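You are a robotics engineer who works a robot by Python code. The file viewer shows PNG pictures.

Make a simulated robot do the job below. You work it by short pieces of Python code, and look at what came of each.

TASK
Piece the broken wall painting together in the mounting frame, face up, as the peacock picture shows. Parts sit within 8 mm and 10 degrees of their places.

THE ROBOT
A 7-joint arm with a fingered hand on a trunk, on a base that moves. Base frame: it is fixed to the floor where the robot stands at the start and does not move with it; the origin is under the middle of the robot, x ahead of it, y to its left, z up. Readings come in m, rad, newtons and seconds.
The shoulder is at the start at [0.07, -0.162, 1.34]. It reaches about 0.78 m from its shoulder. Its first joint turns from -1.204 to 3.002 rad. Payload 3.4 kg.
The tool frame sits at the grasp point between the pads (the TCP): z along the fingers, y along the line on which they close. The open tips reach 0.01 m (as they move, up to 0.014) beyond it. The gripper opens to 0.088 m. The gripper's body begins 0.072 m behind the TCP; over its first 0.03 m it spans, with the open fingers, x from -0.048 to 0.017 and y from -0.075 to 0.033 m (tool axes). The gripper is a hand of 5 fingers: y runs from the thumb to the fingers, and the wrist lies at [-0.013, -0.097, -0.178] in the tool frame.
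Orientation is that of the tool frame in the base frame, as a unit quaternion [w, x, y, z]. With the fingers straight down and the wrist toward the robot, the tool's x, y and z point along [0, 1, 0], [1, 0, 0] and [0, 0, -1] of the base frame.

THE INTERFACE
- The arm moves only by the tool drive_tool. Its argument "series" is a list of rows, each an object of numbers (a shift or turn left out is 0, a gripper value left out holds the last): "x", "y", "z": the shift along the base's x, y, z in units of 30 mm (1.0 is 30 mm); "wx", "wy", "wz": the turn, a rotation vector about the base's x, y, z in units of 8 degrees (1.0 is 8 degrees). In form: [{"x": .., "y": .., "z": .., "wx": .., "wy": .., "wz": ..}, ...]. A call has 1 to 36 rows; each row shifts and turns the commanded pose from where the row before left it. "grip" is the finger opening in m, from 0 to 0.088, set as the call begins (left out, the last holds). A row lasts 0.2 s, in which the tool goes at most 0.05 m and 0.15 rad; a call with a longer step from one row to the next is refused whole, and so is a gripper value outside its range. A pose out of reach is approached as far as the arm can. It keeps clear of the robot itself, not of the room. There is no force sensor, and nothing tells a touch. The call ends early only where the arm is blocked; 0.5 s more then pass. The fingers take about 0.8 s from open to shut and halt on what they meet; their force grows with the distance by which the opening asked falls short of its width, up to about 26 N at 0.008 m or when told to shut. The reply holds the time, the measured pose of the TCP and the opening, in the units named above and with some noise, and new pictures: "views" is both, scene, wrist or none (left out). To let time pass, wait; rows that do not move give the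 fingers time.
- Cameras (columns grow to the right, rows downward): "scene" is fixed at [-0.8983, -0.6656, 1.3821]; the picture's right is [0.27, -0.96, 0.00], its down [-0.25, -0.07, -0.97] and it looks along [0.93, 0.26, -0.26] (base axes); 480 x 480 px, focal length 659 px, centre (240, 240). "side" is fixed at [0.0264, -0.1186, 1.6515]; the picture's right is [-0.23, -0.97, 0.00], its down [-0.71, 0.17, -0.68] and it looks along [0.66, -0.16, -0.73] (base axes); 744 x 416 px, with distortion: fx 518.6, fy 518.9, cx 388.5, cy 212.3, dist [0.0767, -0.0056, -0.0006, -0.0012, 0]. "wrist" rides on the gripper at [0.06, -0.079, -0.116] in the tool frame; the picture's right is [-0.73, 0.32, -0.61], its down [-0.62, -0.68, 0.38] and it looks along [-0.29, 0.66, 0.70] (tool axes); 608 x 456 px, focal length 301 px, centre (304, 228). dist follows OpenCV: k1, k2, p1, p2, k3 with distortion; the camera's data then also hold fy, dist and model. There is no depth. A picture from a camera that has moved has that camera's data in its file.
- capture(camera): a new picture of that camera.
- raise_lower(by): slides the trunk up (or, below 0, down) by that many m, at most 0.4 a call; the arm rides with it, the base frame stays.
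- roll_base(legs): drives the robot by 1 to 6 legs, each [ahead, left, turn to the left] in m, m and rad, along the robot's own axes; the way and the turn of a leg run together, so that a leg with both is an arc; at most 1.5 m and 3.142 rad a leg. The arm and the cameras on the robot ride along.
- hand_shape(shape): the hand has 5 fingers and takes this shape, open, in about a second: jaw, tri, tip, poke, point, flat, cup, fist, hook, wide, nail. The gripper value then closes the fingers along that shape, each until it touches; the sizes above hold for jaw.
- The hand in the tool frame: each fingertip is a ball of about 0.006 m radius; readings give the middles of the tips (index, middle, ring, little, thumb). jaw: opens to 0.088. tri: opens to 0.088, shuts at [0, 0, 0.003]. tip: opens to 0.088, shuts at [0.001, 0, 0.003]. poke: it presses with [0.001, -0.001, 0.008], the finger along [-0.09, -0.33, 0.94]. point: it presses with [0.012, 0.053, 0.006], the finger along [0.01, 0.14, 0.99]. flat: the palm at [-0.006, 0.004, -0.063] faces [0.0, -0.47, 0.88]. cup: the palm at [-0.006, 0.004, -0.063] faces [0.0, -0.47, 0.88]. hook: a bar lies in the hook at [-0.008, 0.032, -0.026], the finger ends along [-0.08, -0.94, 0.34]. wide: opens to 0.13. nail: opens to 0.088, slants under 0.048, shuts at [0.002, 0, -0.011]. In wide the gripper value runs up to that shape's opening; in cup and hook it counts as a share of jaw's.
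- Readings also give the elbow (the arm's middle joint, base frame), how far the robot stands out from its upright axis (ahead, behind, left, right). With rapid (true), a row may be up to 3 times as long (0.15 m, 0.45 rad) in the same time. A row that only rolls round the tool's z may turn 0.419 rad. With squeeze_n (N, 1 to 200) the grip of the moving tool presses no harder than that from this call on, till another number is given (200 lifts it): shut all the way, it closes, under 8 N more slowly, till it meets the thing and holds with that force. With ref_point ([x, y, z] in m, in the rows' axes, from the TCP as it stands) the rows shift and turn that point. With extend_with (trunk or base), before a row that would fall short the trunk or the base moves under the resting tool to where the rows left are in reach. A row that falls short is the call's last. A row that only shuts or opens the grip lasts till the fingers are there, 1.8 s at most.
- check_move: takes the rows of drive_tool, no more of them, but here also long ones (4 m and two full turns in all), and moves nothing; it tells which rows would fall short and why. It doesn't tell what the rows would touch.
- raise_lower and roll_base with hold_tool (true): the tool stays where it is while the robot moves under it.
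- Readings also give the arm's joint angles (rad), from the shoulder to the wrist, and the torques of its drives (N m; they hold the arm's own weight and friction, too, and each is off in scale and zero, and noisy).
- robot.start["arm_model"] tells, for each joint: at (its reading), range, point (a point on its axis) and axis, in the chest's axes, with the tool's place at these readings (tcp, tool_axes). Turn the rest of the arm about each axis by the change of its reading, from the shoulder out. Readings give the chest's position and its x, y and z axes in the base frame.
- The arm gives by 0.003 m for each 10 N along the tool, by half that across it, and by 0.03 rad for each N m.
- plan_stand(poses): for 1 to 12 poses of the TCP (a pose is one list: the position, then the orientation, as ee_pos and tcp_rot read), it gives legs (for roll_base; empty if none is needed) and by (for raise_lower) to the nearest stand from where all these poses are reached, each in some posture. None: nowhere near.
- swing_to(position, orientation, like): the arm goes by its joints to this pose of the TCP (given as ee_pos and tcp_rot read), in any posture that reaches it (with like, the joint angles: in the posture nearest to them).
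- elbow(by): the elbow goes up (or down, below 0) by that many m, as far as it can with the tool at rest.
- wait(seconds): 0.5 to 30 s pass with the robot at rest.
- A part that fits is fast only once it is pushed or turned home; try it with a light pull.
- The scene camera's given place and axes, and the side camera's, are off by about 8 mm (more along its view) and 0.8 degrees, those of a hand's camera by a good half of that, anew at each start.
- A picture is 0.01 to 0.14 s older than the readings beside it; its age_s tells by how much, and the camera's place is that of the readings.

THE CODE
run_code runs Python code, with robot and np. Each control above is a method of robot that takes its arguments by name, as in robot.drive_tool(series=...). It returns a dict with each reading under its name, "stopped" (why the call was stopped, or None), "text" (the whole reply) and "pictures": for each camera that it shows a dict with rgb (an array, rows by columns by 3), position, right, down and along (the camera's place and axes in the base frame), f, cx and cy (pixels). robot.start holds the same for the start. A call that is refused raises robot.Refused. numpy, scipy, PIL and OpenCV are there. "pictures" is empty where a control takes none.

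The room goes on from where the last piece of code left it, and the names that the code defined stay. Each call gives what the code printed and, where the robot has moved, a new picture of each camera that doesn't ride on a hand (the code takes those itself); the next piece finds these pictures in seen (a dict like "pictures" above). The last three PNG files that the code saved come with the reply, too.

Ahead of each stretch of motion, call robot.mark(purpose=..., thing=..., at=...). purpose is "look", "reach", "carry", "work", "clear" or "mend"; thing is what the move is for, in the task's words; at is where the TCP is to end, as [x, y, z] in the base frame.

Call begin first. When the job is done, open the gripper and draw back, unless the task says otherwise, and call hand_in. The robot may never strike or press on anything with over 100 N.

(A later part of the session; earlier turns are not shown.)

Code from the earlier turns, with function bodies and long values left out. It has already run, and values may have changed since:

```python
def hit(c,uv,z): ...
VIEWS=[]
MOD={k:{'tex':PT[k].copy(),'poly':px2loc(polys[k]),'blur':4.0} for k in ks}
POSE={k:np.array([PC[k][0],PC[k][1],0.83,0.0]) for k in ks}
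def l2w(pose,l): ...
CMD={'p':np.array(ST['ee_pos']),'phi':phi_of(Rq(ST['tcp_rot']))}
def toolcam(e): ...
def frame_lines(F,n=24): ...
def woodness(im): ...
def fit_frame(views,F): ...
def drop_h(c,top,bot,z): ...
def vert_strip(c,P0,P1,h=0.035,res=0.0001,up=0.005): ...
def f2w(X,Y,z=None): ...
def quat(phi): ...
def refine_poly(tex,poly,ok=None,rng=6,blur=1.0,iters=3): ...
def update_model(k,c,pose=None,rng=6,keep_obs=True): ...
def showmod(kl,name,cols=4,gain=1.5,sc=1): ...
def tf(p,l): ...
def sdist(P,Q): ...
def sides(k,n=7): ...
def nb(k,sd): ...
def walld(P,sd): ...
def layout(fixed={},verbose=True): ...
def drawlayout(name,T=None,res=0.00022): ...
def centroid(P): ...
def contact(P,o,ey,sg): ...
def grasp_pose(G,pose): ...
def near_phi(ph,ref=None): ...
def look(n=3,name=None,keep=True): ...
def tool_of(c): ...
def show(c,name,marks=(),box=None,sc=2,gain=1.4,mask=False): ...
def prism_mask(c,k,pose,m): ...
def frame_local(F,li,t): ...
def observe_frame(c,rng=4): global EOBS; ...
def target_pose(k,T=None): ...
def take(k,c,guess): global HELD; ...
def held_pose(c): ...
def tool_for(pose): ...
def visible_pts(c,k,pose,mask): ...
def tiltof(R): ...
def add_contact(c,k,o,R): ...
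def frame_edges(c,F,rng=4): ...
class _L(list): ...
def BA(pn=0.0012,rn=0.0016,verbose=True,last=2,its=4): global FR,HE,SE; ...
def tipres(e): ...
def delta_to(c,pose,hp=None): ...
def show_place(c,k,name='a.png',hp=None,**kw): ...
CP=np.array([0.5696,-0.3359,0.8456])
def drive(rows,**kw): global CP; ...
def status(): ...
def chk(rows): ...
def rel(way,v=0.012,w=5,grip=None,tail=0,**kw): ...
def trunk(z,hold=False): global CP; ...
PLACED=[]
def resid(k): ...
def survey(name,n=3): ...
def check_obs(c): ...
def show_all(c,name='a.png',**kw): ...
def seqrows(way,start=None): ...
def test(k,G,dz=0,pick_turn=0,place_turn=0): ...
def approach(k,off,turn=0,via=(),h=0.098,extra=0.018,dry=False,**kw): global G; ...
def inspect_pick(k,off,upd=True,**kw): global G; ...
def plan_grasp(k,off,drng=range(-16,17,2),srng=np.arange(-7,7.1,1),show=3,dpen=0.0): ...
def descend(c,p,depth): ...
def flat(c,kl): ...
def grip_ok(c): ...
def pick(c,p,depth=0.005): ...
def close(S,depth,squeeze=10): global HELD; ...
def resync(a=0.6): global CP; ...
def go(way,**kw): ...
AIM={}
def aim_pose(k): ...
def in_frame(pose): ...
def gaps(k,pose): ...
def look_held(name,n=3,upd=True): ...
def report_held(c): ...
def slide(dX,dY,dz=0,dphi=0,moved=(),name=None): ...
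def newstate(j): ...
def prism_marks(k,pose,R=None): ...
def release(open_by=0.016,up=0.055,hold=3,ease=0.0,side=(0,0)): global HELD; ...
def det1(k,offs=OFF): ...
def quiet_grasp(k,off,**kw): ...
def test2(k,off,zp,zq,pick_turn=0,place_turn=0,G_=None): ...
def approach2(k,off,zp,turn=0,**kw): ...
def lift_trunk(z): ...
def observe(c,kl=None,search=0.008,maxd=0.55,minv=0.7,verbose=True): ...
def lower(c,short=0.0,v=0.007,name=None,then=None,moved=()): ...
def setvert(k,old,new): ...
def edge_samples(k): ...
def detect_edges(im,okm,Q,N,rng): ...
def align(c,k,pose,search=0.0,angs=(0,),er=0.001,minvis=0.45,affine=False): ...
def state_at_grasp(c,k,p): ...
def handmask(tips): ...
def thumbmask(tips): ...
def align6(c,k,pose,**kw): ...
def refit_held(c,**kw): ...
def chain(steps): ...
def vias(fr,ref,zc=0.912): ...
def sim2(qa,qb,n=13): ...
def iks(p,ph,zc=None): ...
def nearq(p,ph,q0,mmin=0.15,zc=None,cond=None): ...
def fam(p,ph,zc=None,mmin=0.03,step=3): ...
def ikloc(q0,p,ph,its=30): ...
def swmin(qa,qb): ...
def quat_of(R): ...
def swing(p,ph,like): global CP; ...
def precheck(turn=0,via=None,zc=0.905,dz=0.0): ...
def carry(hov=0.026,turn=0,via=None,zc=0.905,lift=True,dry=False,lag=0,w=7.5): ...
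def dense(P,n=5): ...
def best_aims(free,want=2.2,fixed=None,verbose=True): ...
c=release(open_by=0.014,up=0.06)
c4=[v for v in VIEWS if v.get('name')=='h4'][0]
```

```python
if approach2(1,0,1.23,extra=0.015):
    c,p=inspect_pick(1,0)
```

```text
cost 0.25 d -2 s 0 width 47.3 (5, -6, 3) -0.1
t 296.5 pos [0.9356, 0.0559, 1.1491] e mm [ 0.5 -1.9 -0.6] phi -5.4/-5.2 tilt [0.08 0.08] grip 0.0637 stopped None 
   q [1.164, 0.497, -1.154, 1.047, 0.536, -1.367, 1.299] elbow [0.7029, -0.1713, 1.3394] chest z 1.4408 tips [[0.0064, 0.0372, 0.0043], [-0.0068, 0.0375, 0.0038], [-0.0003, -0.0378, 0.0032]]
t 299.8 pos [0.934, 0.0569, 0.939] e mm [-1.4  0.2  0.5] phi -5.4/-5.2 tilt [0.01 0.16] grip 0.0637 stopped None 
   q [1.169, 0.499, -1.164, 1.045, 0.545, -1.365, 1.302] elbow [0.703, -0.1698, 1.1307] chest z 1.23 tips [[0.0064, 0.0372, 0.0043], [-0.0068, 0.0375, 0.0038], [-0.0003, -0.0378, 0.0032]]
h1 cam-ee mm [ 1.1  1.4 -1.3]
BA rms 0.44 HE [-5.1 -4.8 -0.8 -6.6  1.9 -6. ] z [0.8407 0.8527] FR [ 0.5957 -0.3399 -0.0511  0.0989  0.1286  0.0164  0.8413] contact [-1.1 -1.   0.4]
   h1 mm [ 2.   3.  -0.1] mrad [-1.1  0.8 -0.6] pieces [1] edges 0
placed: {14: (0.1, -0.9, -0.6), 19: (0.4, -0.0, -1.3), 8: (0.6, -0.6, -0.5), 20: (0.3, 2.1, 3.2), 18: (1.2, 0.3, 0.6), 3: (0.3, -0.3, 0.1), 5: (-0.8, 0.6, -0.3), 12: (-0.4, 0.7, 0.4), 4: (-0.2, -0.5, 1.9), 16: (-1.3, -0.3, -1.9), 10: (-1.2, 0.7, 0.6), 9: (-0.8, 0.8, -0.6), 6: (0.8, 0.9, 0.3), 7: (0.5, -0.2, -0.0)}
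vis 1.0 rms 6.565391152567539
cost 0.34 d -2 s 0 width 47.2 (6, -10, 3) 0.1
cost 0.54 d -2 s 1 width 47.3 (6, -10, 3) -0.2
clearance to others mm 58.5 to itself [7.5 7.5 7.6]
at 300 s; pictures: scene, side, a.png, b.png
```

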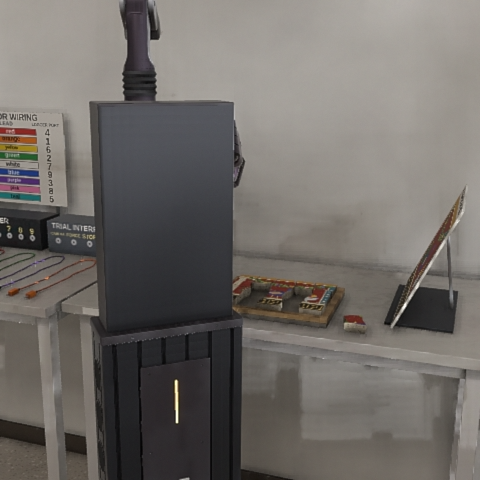

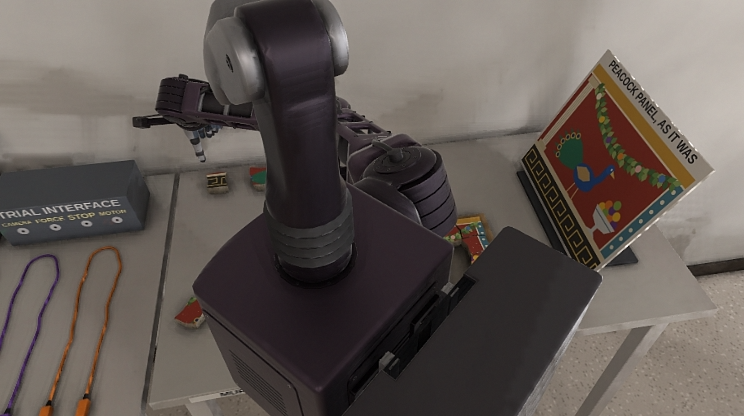

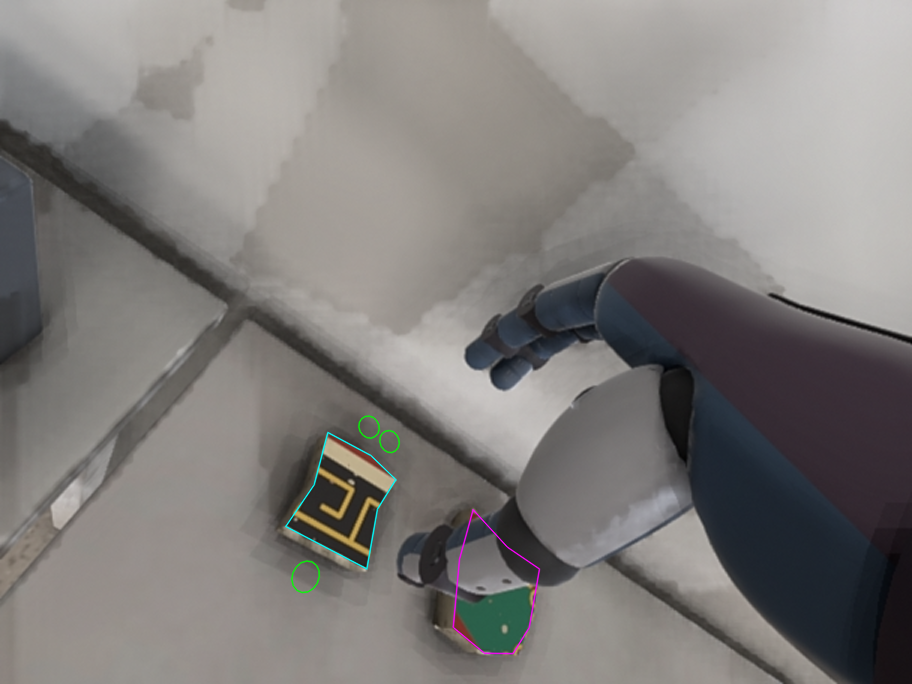

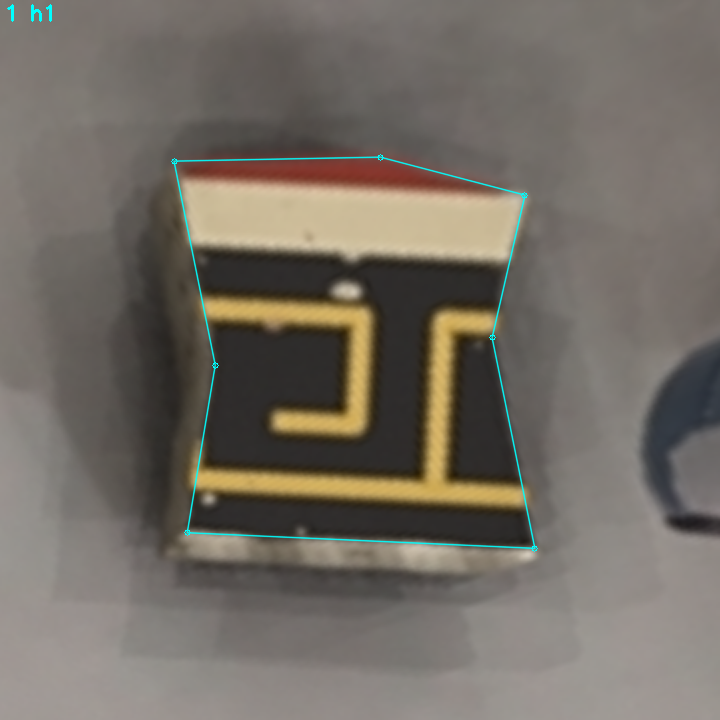

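```python
setvert(1,(380,157),(352,152)); setvert(1,(187,532),(183,532))
showmod([1],'b.png',cols=1,sc=2)
layout()
G=plan_grasp(1,0,show=2)
ok=pick(c,p,0.0045); print(ok)
BAIM=best_aims([1,2,13,15,17,11])
```

```text
gap [2.5323 1.4481] rms 0.32724318390009444
cost 0.78 d -2 s 2 width 47.5 (8, -9, 2) 0.2
cost 0.87 d -2 s 1 width 47.4 (8, -9, 2) 0.5
descend [-0.0019 -0.0009 -0.0989] 0.6216549706891215
t 301.9 pos [0.9337, 0.0535, 0.8391] e mm [ 1.1 -2.4 -0.8] phi -4.8/-4.6 tilt [-0.08  0.08] grip 0.0637 stopped None 
   q [1.042, 0.379, -1.171, 0.759, 0.459, -1.098, 1.314] elbow [0.6753, -0.1451, 1.091] chest z 1.23 tips [[0.0064, 0.0372, 0.0043], [-0.0068, 0.0375, 0.0038], [-0.0003, -0.0378, 0.0032]]
g1 cam-ee mm [-0.7  2.3 -1.3]
at grasp: offset in tool mm [1.4 0.1] depth [7.2 6.7 5.8] gap [7.1 8.1 8. ] tilt [ 0.  -0.2] rms 3.3 vis 0.90
trim {'z': 0.06809801128074362}
t 304.4 pos [0.9339, 0.0554, 0.8402] e mm [ 1.3 -0.5 -1.8] phi -4.8/-4.6 tilt [-0.08  0.08] grip 0.0432 stopped None 
   q [1.042, 0.382, -1.171, 0.77, 0.459, -1.105, 1.314] elbow [0.6764, -0.1461, 1.0908] chest z 1.23 tips [[0.0069, 0.0258, 0.0031], [-0.0067, 0.0273, 0.0029], [0.0001, -0.0293, 0.0022]]
c1 cam-ee mm [-1.1 -0.4 -1.7]
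held: shift in tool [-0.5 -0.6  2. ] turn 0.1 depth [4.  3.8 2.7] gap [-3.5 -1.5 -1.1] tilt [-0.  -0.5] rms 5.1 vis 0.82
True
1 (-0.3, -0.1, -0.3) {14: 4.4, 18: 4.1, 3: 2.1, 7: 2.1, 15: 1.6, 'foot': 1.0}
2 (-0.2, -1.2, -1.3) {14: 2.3, 19: 3.8, 5: 2.5, 7: 2.6, 13: 2.1, 17: 2.0}
13 (-0.2, 0.1, -0.7) {14: 4.4, 19: 2.0, 5: 3.1, 7: 2.0, 2: 2.1, 'foot': 1.3}
15 (-0.5, -0.2, 0.0) {14: 1.4, 20: 2.5, 18: 1.0, 3: 3.6, 6: 4.0, 7: 1.7, 1: 1.6, 11: 1.2}
17 (-0.8, 0.5, 0.5) {14: 4.2, 5: 3.6, 12: 1.9, 10: 2.0, 9: 3.8, 6: 1.9, 2: 2.0}
11 (-0.1, -0.3, -0.8) {14: 4.3, 20: -0.7, 18: 2.3, 16: -0.2, 9: -0.2, 6: 0.8, 15: 1.2}
at 304 s; pictures: scene, side, b.png, a.png
```

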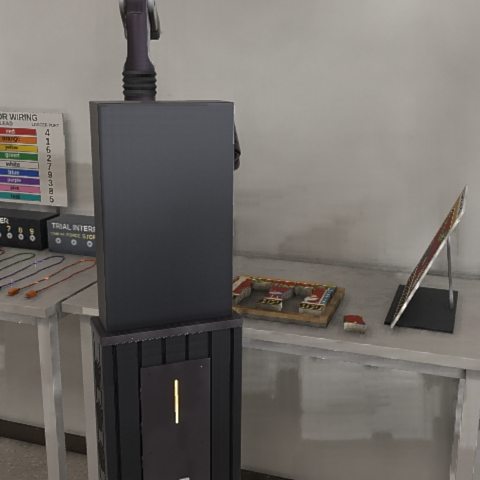

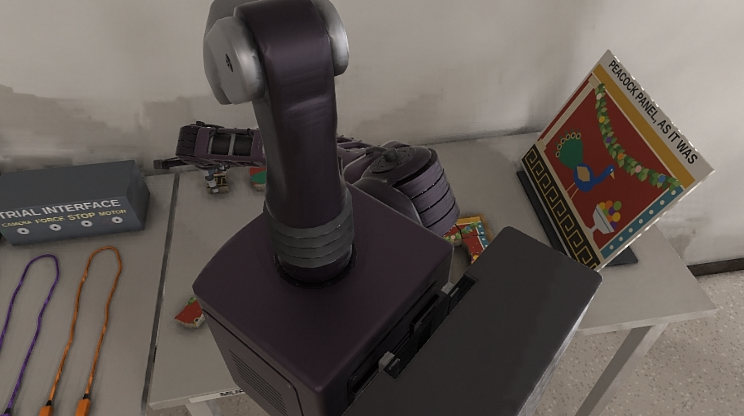

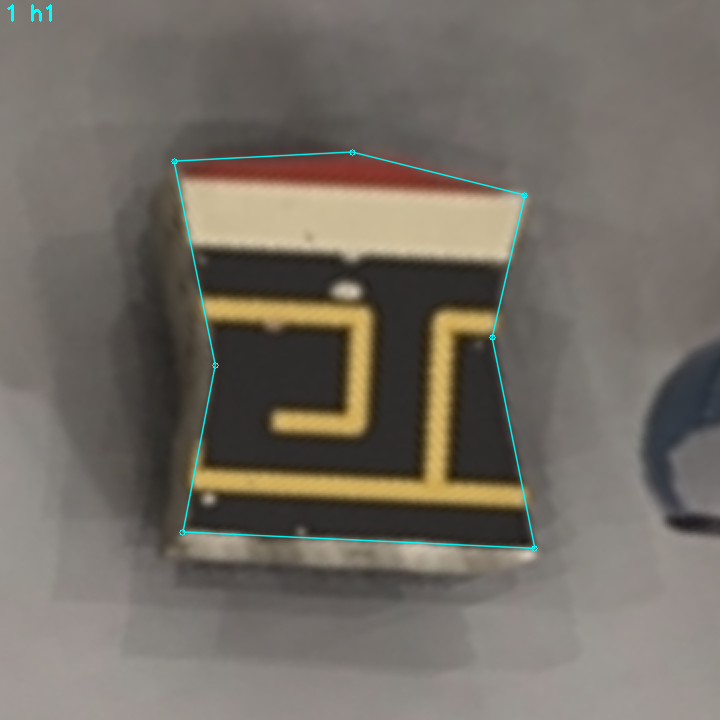

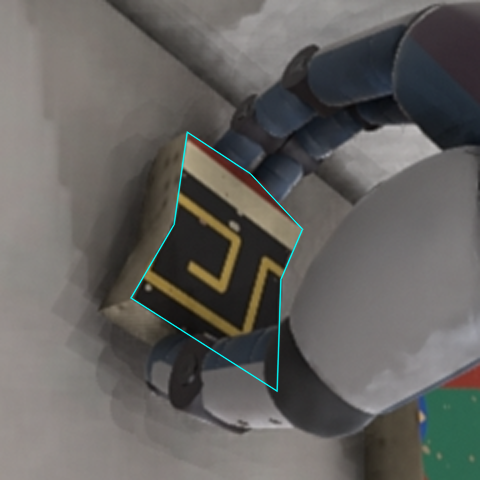

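```python
AIM[1]=(0.0,-0.1,-0.3)
lift_trunk(1.448)
c=look(3,'l1'); refit_held(c,touch=True); print(grip_ok(c))
precheck(via=[((CP[0]+0.52)/2,(CP[1]-0.39)/2,0.98,CMD['phi'])]); print(carry(0.026,lift=False,zc=0.98,dry=True))
```

```text
t 307.7 pos [0.934, 0.0544, 1.0581] e mm [ 1.4 -1.5 -1.9] phi -4.8/-4.6 tilt [-0.08  0.08] grip 0.0415 stopped None 
   q [1.047, 0.384, -1.187, 0.771, 0.469, -1.103, 1.323] elbow [0.6798, -0.1465, 1.3104] chest z 1.4484 tips [[0.0069, 0.0258, 0.0031], [-0.0073, 0.027, 0.0044], [-0.0013, -0.0302, 0.0023]]
l1 cam-ee mm [-0.2  1.3 -0.1]
o [-2.1 -2.6 -0.9] depth [4.2 5.2 3.3] gap [-2.6 -1.  -0.9] tilt [-1.6  0.1] rms 5.3 vis 0.83
True
phi -> -5 every row is in reach
True
at 308 s; pictures: scene, side
```

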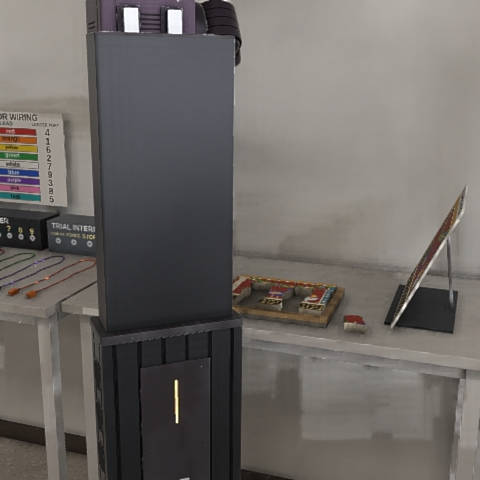

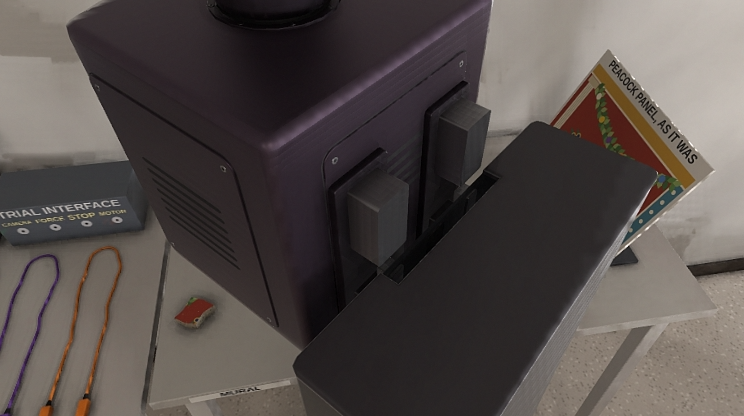

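```python
if carry(0.026,lift=False,zc=0.98):
    c=look_held('p1a'); show_place(c,1)
```

```text
t 312.7 pos [0.5183, -0.3864, 0.8774] e mm [-1.8 -0.8 -0.6] phi -5.3/-5.2 tilt [0.17 0.15] grip 0.0415 stopped None 
   q [-0.524, 1.025, -1.155, 1.702, -0.77, -1.154, 2.669] elbow [0.5068, -0.4844, 1.285] chest z 1.4486 tips [[0.0084, 0.0244, 0.0028], [-0.0067, 0.0262, 0.0025], [-0.0005, -0.0297, 0.0009]]
p1a cam-ee mm [ 0.3 -0.6 -0.3]
BA rms 0.44 HE [-5.1 -4.8 -0.8 -6.5  1.9 -5.9] z [0.8407 0.8527] FR [ 0.5958 -0.34   -0.051   0.0989  0.1286  0.0164  0.8412] contact [-1.1 -1.   0.4]
   p1a mm [-1.1  0.   0.7] mrad [ 1.1 -0.9  0.3] pieces [4, 5, 6, 7, 9, 10, 11, 12, 14, 16] edges 7
in hand: moved [ 0.3 -1.  -0. ] tilt [ 0.4 -0.6] rms 7.0 vis 0.81 depth [3.7 3.6 1.4] gap [-3.7 -1.6 -1.7]
held piece: offset from place X,Y [-3.9 -0.9] yaw -0.2 above seat 25.8 world tilt [-0.6  0.2] gaps {14: 7.7, 18: 7.3, 3: 0.8, 7: 2.0, 'foot': -2.7}
at 313 s; pictures: scene, side, a.png
```

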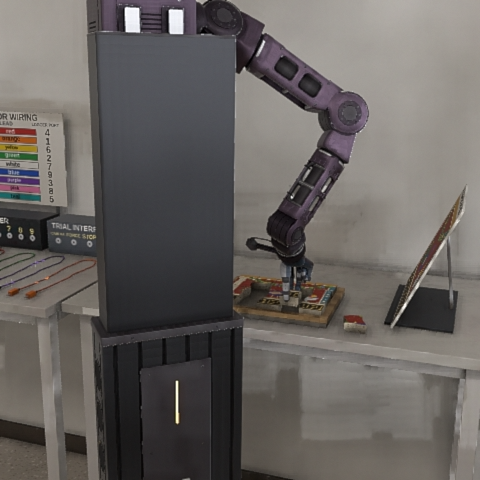

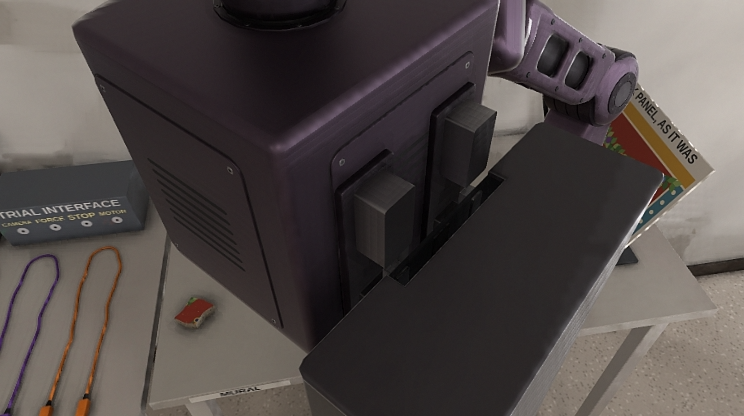

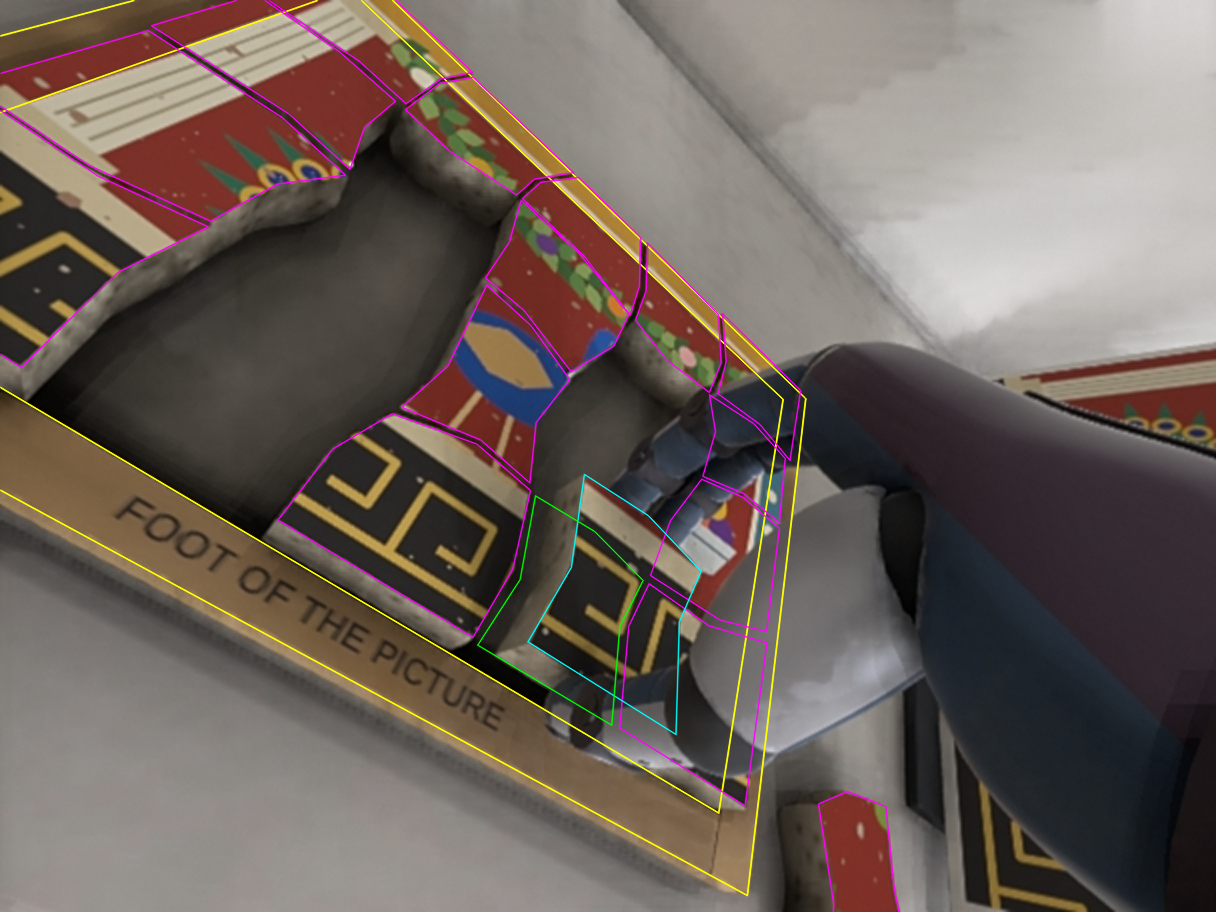

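```python
AIM[1]=(-0.3,-0.1,-0.3)
c=lower(c,0.0003,v=0.005,moved=[7]); show_place(c,1); print(resid(7))
```

```text
lower [  3.6   0.6 -25.5] -0.1 aimed gaps {14: 4.5, 18: 4.1, 3: 2.1, 7: 2.1, 'foot': 1.0}
t 315.3 pos [0.5237, -0.3842, 0.8528] e mm [1.  1.3 0.7] phi -5.3/-5.3 tilt [0.01 0.16] grip 0.0415 stopped None 
   q [-0.485, 0.958, -1.147, 1.574, -0.78, -1.082, 2.681] elbow [0.4986, -0.4755, 1.2657] chest z 1.4486 tips [[0.0084, 0.0244, 0.0028], [-0.0067, 0.0262, 0.0025], [-0.0005, -0.0297, 0.0009]]
p1b cam-ee mm [-0.  -0.9 -2. ]
BA rms 0.44 HE [-5.1 -4.8 -0.8 -6.5  2.  -5.9] z [0.8407 0.8527] FR [ 0.5958 -0.3399 -0.051   0.0989  0.1286  0.0164  0.8412] contact [-1.1 -1.   0.5]
   p1b mm [-1.1 -1.  -0.1] mrad [-1.  -0.5  0.7] pieces [5, 6, 7, 9, 10, 14, 16] edges 4
in hand: moved [ 0.  -0.  -0.2] tilt [ 0.5 -0.2] rms 6.7 vis 0.81 depth [3.7 3.6 1.7] gap [-3.6 -1.5 -1.7]
held piece: offset from place X,Y [1.3 0.2] yaw -0.3 above seat -0.0 world tilt [-0.2  0.4] gaps {14: 3.5, 18: 3.0, 3: 2.6, 7: 1.6, 'foot': 2.6}
(0.6, 0.1, 0.3)
at 315 s; pictures: scene, side, a.png
```

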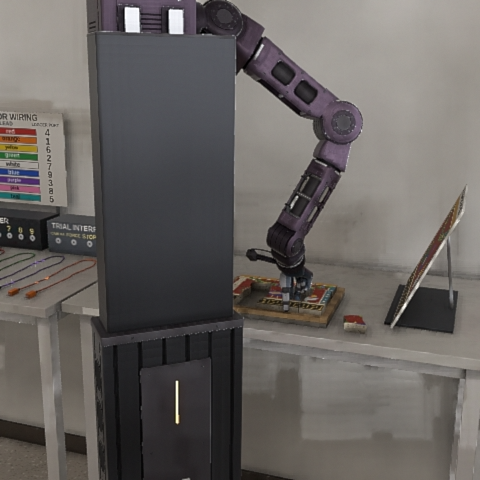

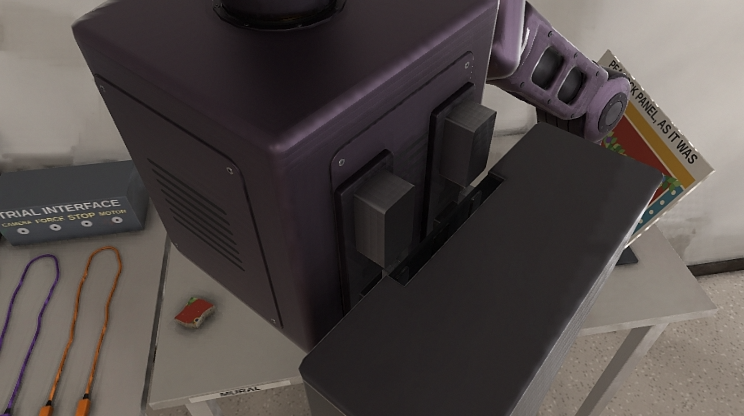

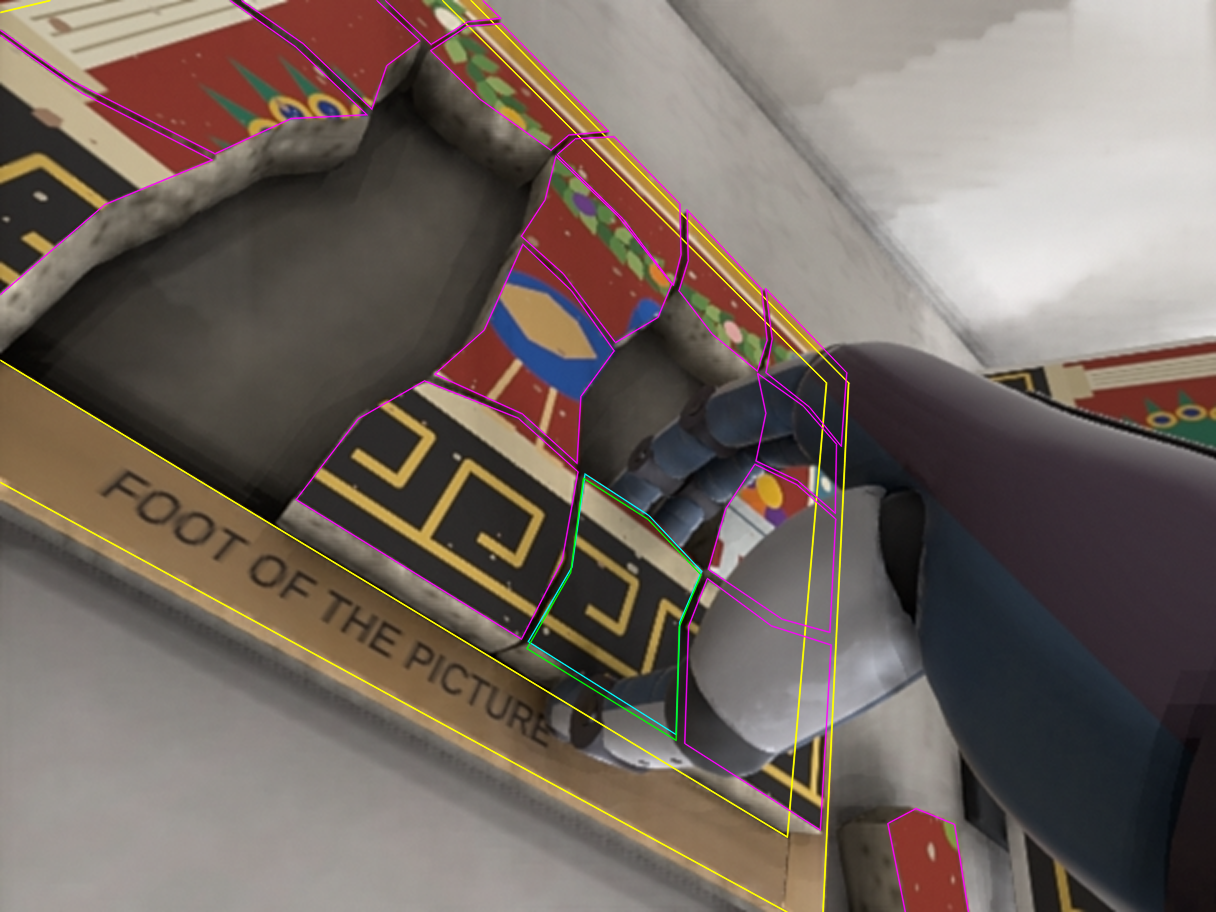

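```python
c=slide(-2.3,0,0.2,0)
```

```text
t 316.0 pos [0.5207, -0.3854, 0.8531] e mm [ 0.3 -0.   0.8] phi -5.3/-5.3 tilt [0.17 0.15] grip 0.0415 stopped None 
   q [-0.489, 0.955, -1.147, 1.574, -0.784, -1.089, 2.681] elbow [0.4988, -0.4722, 1.2679] chest z 1.4486 tips [[0.008, 0.0255, 0.0025], [-0.0067, 0.0262, 0.0025], [-0.0009, -0.03, 0.0022]]
p1c cam-ee mm [ 1.6  0.7 -1.5]
BA rms 0.44 HE [-5.1 -4.8 -0.8 -6.5  1.9 -5.9] z [0.8407 0.8527] FR [ 0.5958 -0.3399 -0.051   0.099   0.1286  0.0164  0.8412] contact [-1.1 -1.   0.5]
   p1c mm [-0.2 -0.  -0.3] mrad [ 1.2  0.2 -0.7] pieces [5, 6, 7, 9, 10, 11, 14, 16] edges 4
in hand: moved [-0.   0.1 -0.2] tilt [ 0.5 -0.2] rms 6.7 vis 0.82 depth [3.6 3.7 3.2] gap [-2.6 -1.6 -1.4]
held piece: offset from place X,Y [-0.1  0.8] yaw 0.0 above seat 0.3 world tilt [-0.2  0.3] gaps {14: 3.8, 18: 4.4, 3: 3.1, 7: 1.2, 'foot': 1.0}
at 316 s; pictures: scene, side
```

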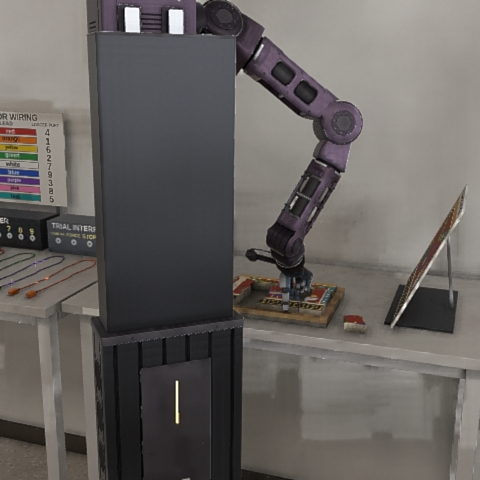

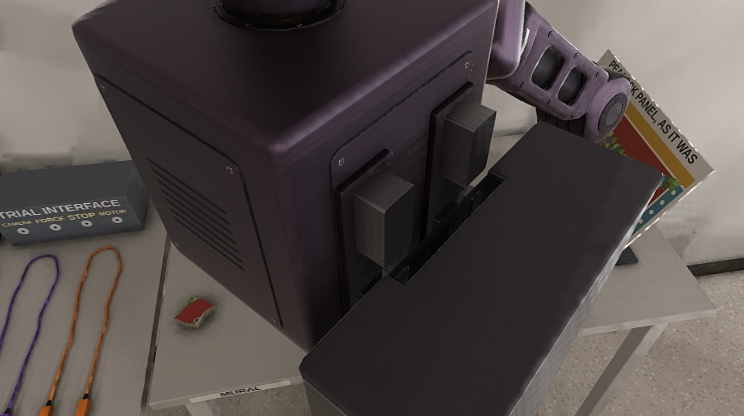

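```python
newstate(7)
c=release(open_by=0.014,up=0.055); show_all(c)
for zp in (1.25,1.28,1.30): test2(2,180,zp,1.38)
test2(13,0,1.44,1.44); test2(15,0,1.44,1.44); test2(15,90,1.44,1.44); test2(17,0,1.44,1.44); test2(11,180,1.44,1.44); test2(11,-90,1.44,1.44)
```

```text
t 318.4 pos [0.5221, -0.3835, 0.9077] e mm [0.7 0.8 0.1] phi -5.3/-5.3 tilt [ 0.16 -0.01] grip 0.0561 stopped None 
   q [-0.572, 1.103, -1.122, 1.84, -0.749, -1.206, 2.634] elbow [0.52, -0.4936, 1.3042] chest z 1.4486 tips [[0.0091, 0.0336, 0.0039], [-0.0069, 0.0342, 0.0026], [-0.0002, -0.0348, 0.003]]
r1 cam-ee mm [ 1.1 -1.5 -0.5]
BA rms 0.44 HE [-5.1 -4.8 -0.8 -6.4  1.9 -5.9] z [0.8407 0.8527] FR [ 0.5958 -0.3399 -0.0511  0.099   0.1286  0.0164  0.8412] contact [-1.  -1.   0.5]
   r1 mm [-1.2 -0.8 -1.4] mrad [ 1.7 -1.1 -1. ] pieces [1, 4, 5, 6, 7, 9, 10, 11, 12, 14, 16, 18] edges 20
placed: {14: (0.3, -0.8, -0.7), 19: (0.4, 0.1, -1.3), 8: (0.6, -0.6, -0.5), 20: (0.3, 2.1, 3.2), 18: (1.2, 0.3, 0.8), 3: (0.3, -0.3, 0.0), 5: (-0.8, 0.6, -0.3), 12: (-0.4, 0.7, 0.4), 4: (-0.2, -0.5, 1.9), 16: (-1.3, -0.3, -1.9), 10: (-1.3, 0.8, 0.6), 9: (-0.7, 0.9, -0.5), 6: (0.8, 1.0, 0.2), 7: (0.6, 0.1, 0.3), 1: (-0.6, 0.6, 0.0)}
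  piece 1 dz mm 0.1 tilt [0.  0.1] rms 1.9 vis 0.93
gaps {14: 4.2, 18: 4.7, 3: 2.9, 7: 1.2, 'foot': 0.6}
2 trunk 1.25 1.38 phi -5 -> -11 -> 165 every row is in reach
2 trunk 1.28 1.38 phi -5 -> -11 -> 165 every row is in reach
2 trunk 1.3 1.38 phi -5 -> -11 -> 165 every row is in reach
13 trunk 1.44 1.44 phi -5 -> 58 -> -15 every row is in reach
15 trunk 1.44 1.44 phi -5 -> 90 -> 0 every row is in reach
15 trunk 1.44 1.44 phi -5 -> 171 -> 81 every row is in reach
17 trunk 1.44 1.44 phi -5 -> 58 -> 9 every row is in reach
11 trunk 1.44 1.44 phi -5 -> -74 -> -180 would fall short: row 4, 5, 6 (row 4: the arm would meet the robot's body; short by 0.043 m and 0.401 rad; another posture of the arm reaches the last
11 trunk 1.44 1.44 phi -5 -> 4 -> -102 would fall short: row 5 (row 5: joint 5 at its end (1 is at the shoulder); short by 0.089 m and 0.873 rad; another posture of the arm reaches the last
at 318 s; pictures: scene, side, a.png
```

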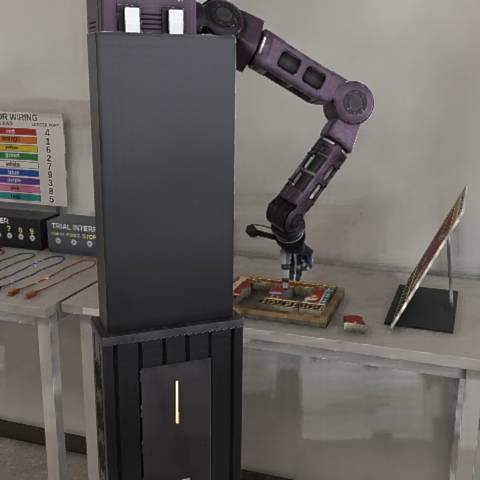

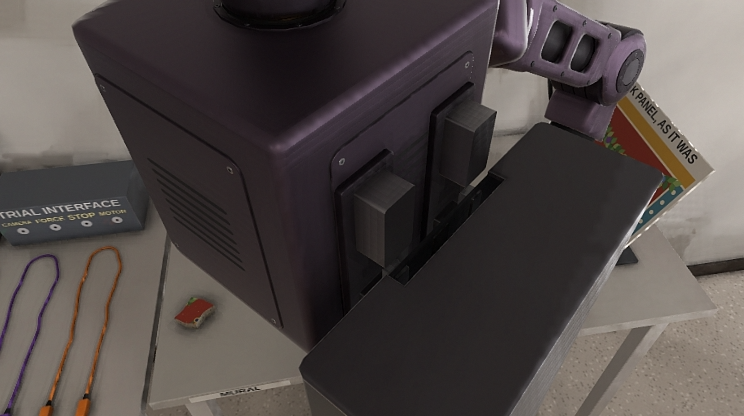

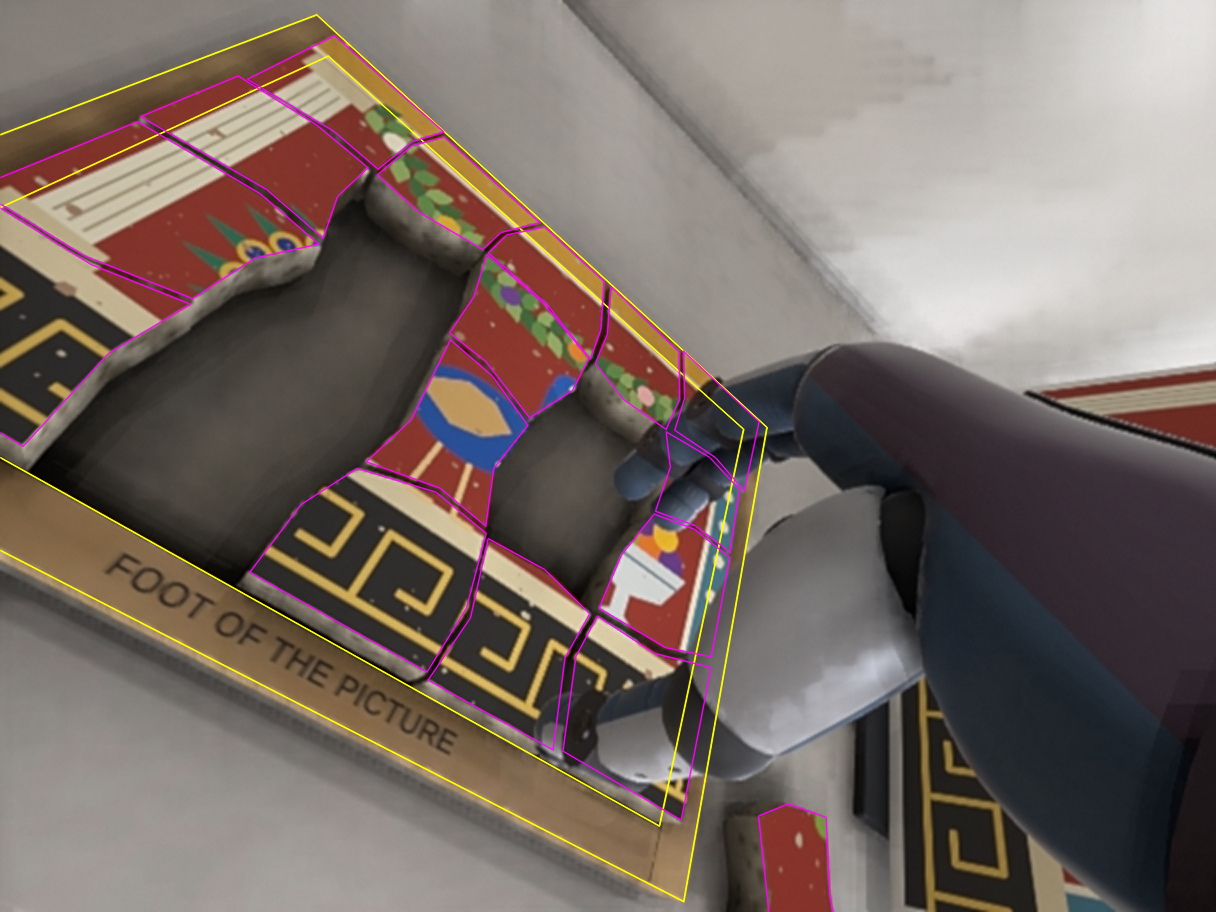

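```python
if approach2(2,180,1.28,extra=0.015):
    c,p=inspect_pick(2,180)
```

```text
cost 0.47 d -12 s 1 width 54.1 (-6, 7, -1) -0.1
t 323.6 pos [0.9262, -0.0409, 1.1071] e mm [ 0.4  0.3 -0.2] phi -11.9/-11.4 tilt [-0.25 -0.06] grip 0.0702 stopped None 
   q [1.011, 0.759, -1.192, 1.314, 0.546, -1.353, 1.485] elbow [0.7015, -0.2617, 1.3279] chest z 1.4485 tips [[0.0068, 0.0401, 0.0037], [-0.0068, 0.0413, 0.0034], [0.0007, -0.0413, 0.0027]]
t 326.2 pos [0.9257, -0.0409, 0.9385] e mm [-0.3  0.1 -0.2] phi -11.9/-11.4 tilt [-0.25 -0.06] grip 0.0702 stopped None 
   q [1.016, 0.761, -1.199, 1.318, 0.55, -1.354, 1.489] elbow [0.7011, -0.2593, 1.1602] chest z 1.2802 tips [[0.0068, 0.0401, 0.0037], [-0.0068, 0.0413, 0.0034], [0.0007, -0.0413, 0.0027]]
h2 cam-ee mm [-0.5 -0.3  0.1]
BA rms 0.44 HE [-5.1 -4.8 -0.8 -6.5  1.9 -5.8] z [0.8407 0.8527] FR [ 0.5958 -0.3399 -0.051   0.099   0.1286  0.0164  0.8413] contact [-1.1 -1.   0.5]
   h2 mm [1.8 1.1 0. ] mrad [-0.4  0.7 -0.4] pieces [2] edges 0
placed: {14: (0.3, -0.8, -0.7), 19: (0.4, 0.1, -1.3), 8: (0.6, -0.6, -0.5), 20: (0.3, 2.1, 3.2), 18: (1.2, 0.3, 0.8), 3: (0.3, -0.3, 0.0), 5: (-0.8, 0.6, -0.3), 12: (-0.4, 0.7, 0.4), 4: (-0.2, -0.5, 1.9), 16: (-1.3, -0.3, -1.9), 10: (-1.3, 0.8, 0.6), 9: (-0.7, 0.9, -0.5), 6: (0.8, 1.0, 0.2), 7: (0.6, 0.1, 0.3), 1: (-0.6, 0.7, 0.0)}
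vis 1.0 rms 3.4606943523856404
cost 0.55 d -10 s 0 width 53.9 (-9, 3, -2) 0.1
cost 0.70 d -10 s -1 width 53.9 (-9, 3, -2) -0.1
clearance to others mm 141.0 to itself [7.  7.1 7.1]
at 326 s; pictures: scene, side, a.png, b.png
```

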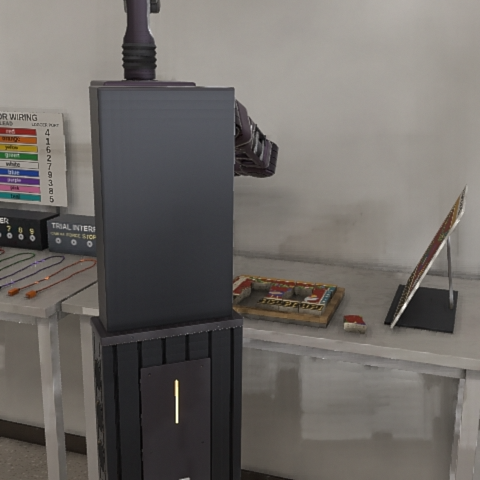

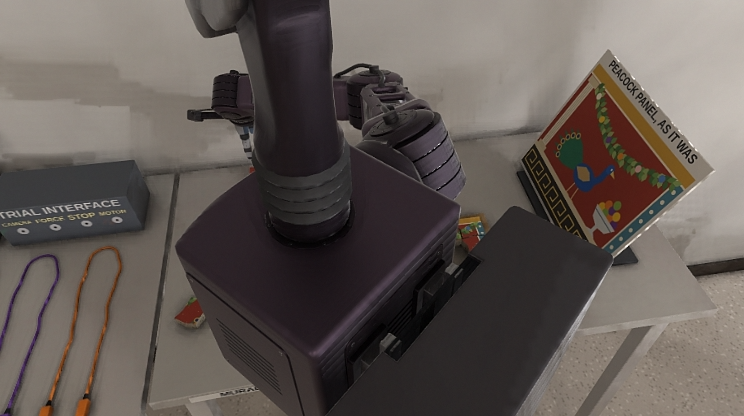

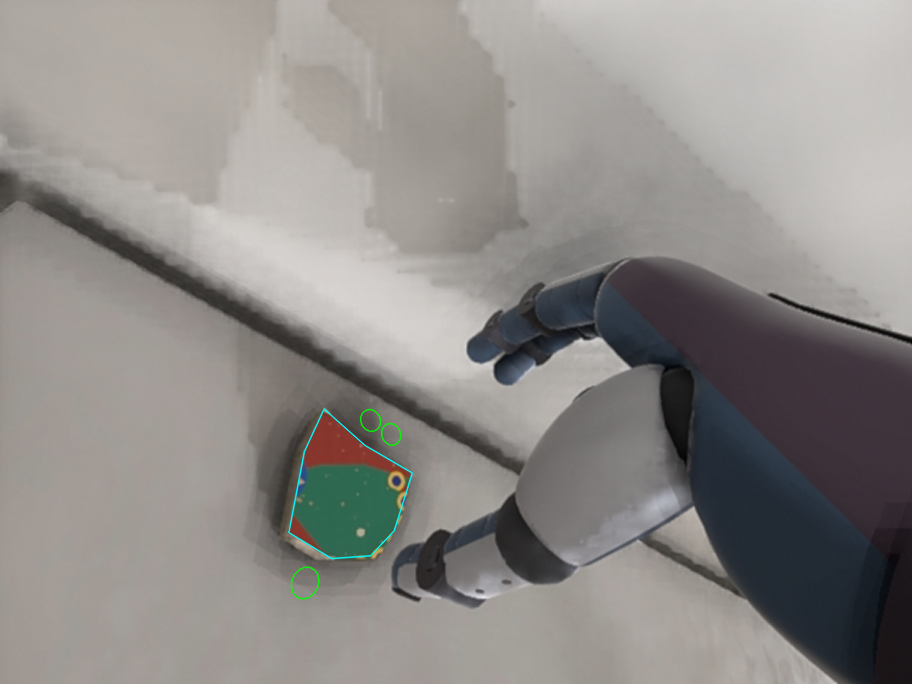

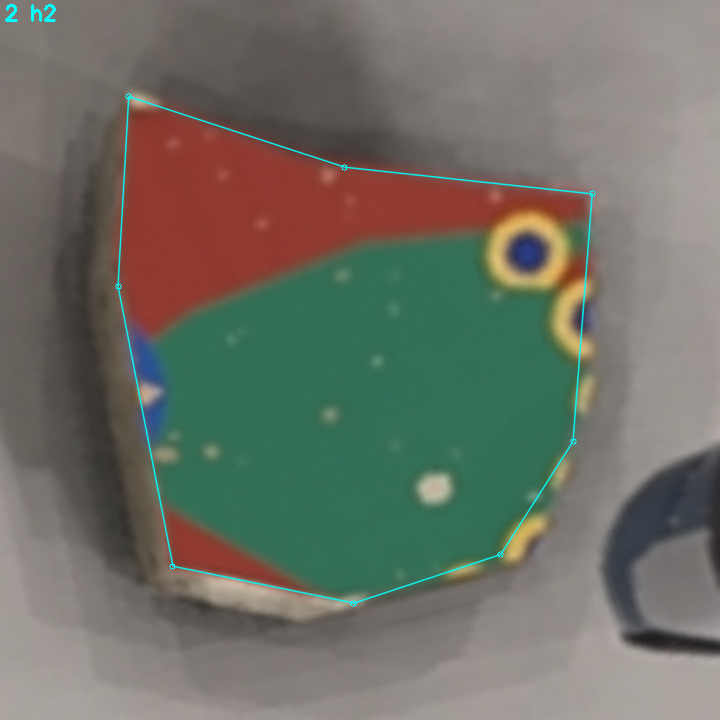

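```python
setvert(2,(573,441),(592,403)); setvert(2,(500,554),(530,553)); setvert(2,(353,602),(345,601)); setvert(2,(344,167),(352,164))
showmod([2],'b.png',cols=1,sc=3)
layout(); print({k:resid(k) for k in PLACED})
BAIM=best_aims([2,13,15,17,11])
```

```text
gap [2.4254 1.5859] rms 0.30055419673372064
{14: (0.3, -0.3, -0.9), 19: (0.2, 0.2, -1.4), 8: (0.7, -0.8, -0.5), 20: (0.3, 2.0, 3.1), 18: (1.2, 0.3, 0.5), 3: (0.2, -0.4, -0.0), 5: (-0.9, 0.5, -0.9), 12: (-0.4, 0.9, 0.3), 4: (-0.1, -0.3, 1.9), 16: (-1.2, -0.4, -2.0), 10: (-1.1, 0.8, 0.4), 9: (-0.6, 0.9, -0.6), 6: (0.8, 1.1, -0.0), 7: (0.5, 0.1, 0.3), 1: (-0.7, 0.6, -0.0)}
2 (-0.3, -0.4, -1.0) {14: 1.9, 19: 4.2, 5: 1.9, 6: 4.4, 7: 2.3, 13: 2.0, 17: 2.0}
13 (-0.2, 0.3, -0.8) {19: 2.0, 5: 3.1, 7: 2.0, 2: 2.0, 'foot': 1.3}
15 (-0.8, 0.1, 0.0) {14: 1.4, 20: 2.7, 18: 1.1, 3: 3.5, 6: 4.2, 7: 1.5, 1: 1.7, 11: 1.1}
17 (-0.7, 0.7, -0.1) {14: 4.2, 5: 3.6, 12: 1.9, 10: 2.1, 9: 3.9, 6: 1.9, 2: 2.0}
11 (-0.8, 2.8, 0.0) {14: 1.6, 20: 1.3, 16: 1.2, 9: 0.8, 6: -0.3, 15: 1.1}
at 326 s; pictures: b.png
```

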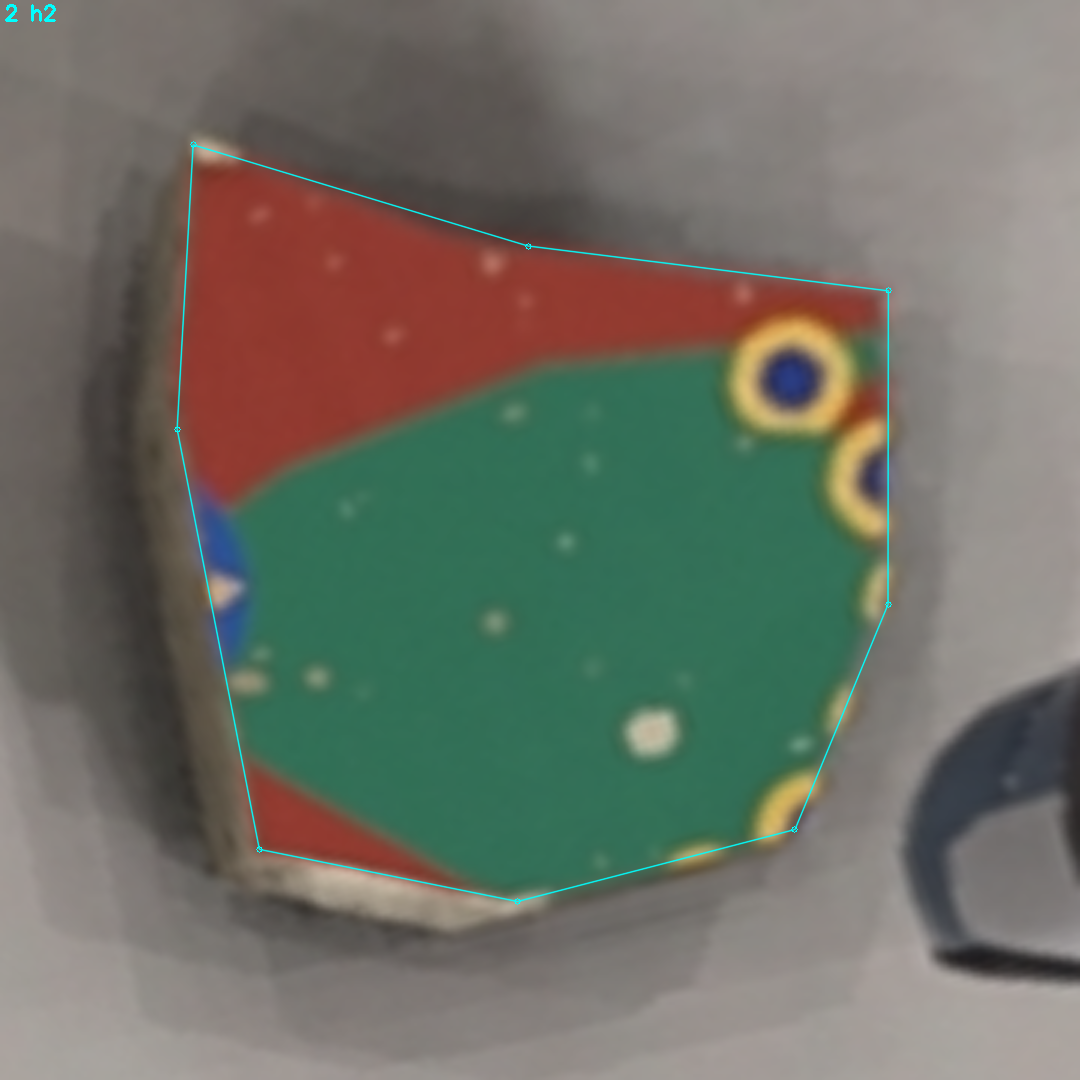

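```python
G=plan_grasp(2,180,show=3)
ok=pick(c,p,0.0055); print(ok)
```

```text
cost 0.49 d -12 s 1 width 54.3 (-6, 4, -1) -0.1
cost 0.54 d -12 s 0 width 54.3 (-6, 4, -1) -0.3
cost 0.78 d -12 s 2 width 54.3 (-6, 4, -1) 0.0
descend [-0.0017 -0.0024 -0.0999] 0.6639561031014694
t 327.7 pos [0.9229, -0.042, 0.8388] e mm [-1.3  1.4  0.1] phi -10.7/-10.7 tilt [-0.06  0.25] grip 0.0702 stopped None 
   q [0.878, 0.625, -1.213, 1.023, 0.438, -1.089, 1.517] elbow [0.6779, -0.2299, 1.1188] chest z 1.2802 tips [[0.0068, 0.0401, 0.0037], [-0.0068, 0.0413, 0.0034], [0.0007, -0.0413, 0.0027]]
g2 cam-ee mm [ 1.6  0.9 -0.5]
at grasp: offset in tool mm [-0.5  0.1] depth [6.5 6.3 5.7] gap [7.1 8.4 7.9] tilt [0.5 0.1] rms 2.9 vis 0.76
t 329.6 pos [0.923, -0.042, 0.8391] e mm [-1.2  1.4  0.4] phi -10.9/-10.7 tilt [-0.06  0.25] grip 0.0508 stopped None 
   q [0.878, 0.625, -1.213, 1.025, 0.438, -1.091, 1.517] elbow [0.6779, -0.2299, 1.1188] chest z 1.2802 tips [[0.0067, 0.03, 0.003], [-0.0075, 0.0311, 0.0033], [0.0012, -0.0324, 0.0024]]
c2 cam-ee mm [ 1.4  0.7 -0.5]
held: shift in tool [-0.9  0.1  0.7] turn 0.6 depth [5.  5.6 4.7] gap [-3.3 -1.8 -0.8] tilt [1.2 0.2] rms 4.0 vis 0.70
True
at 330 s; pictures: scene, side, a.png
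```

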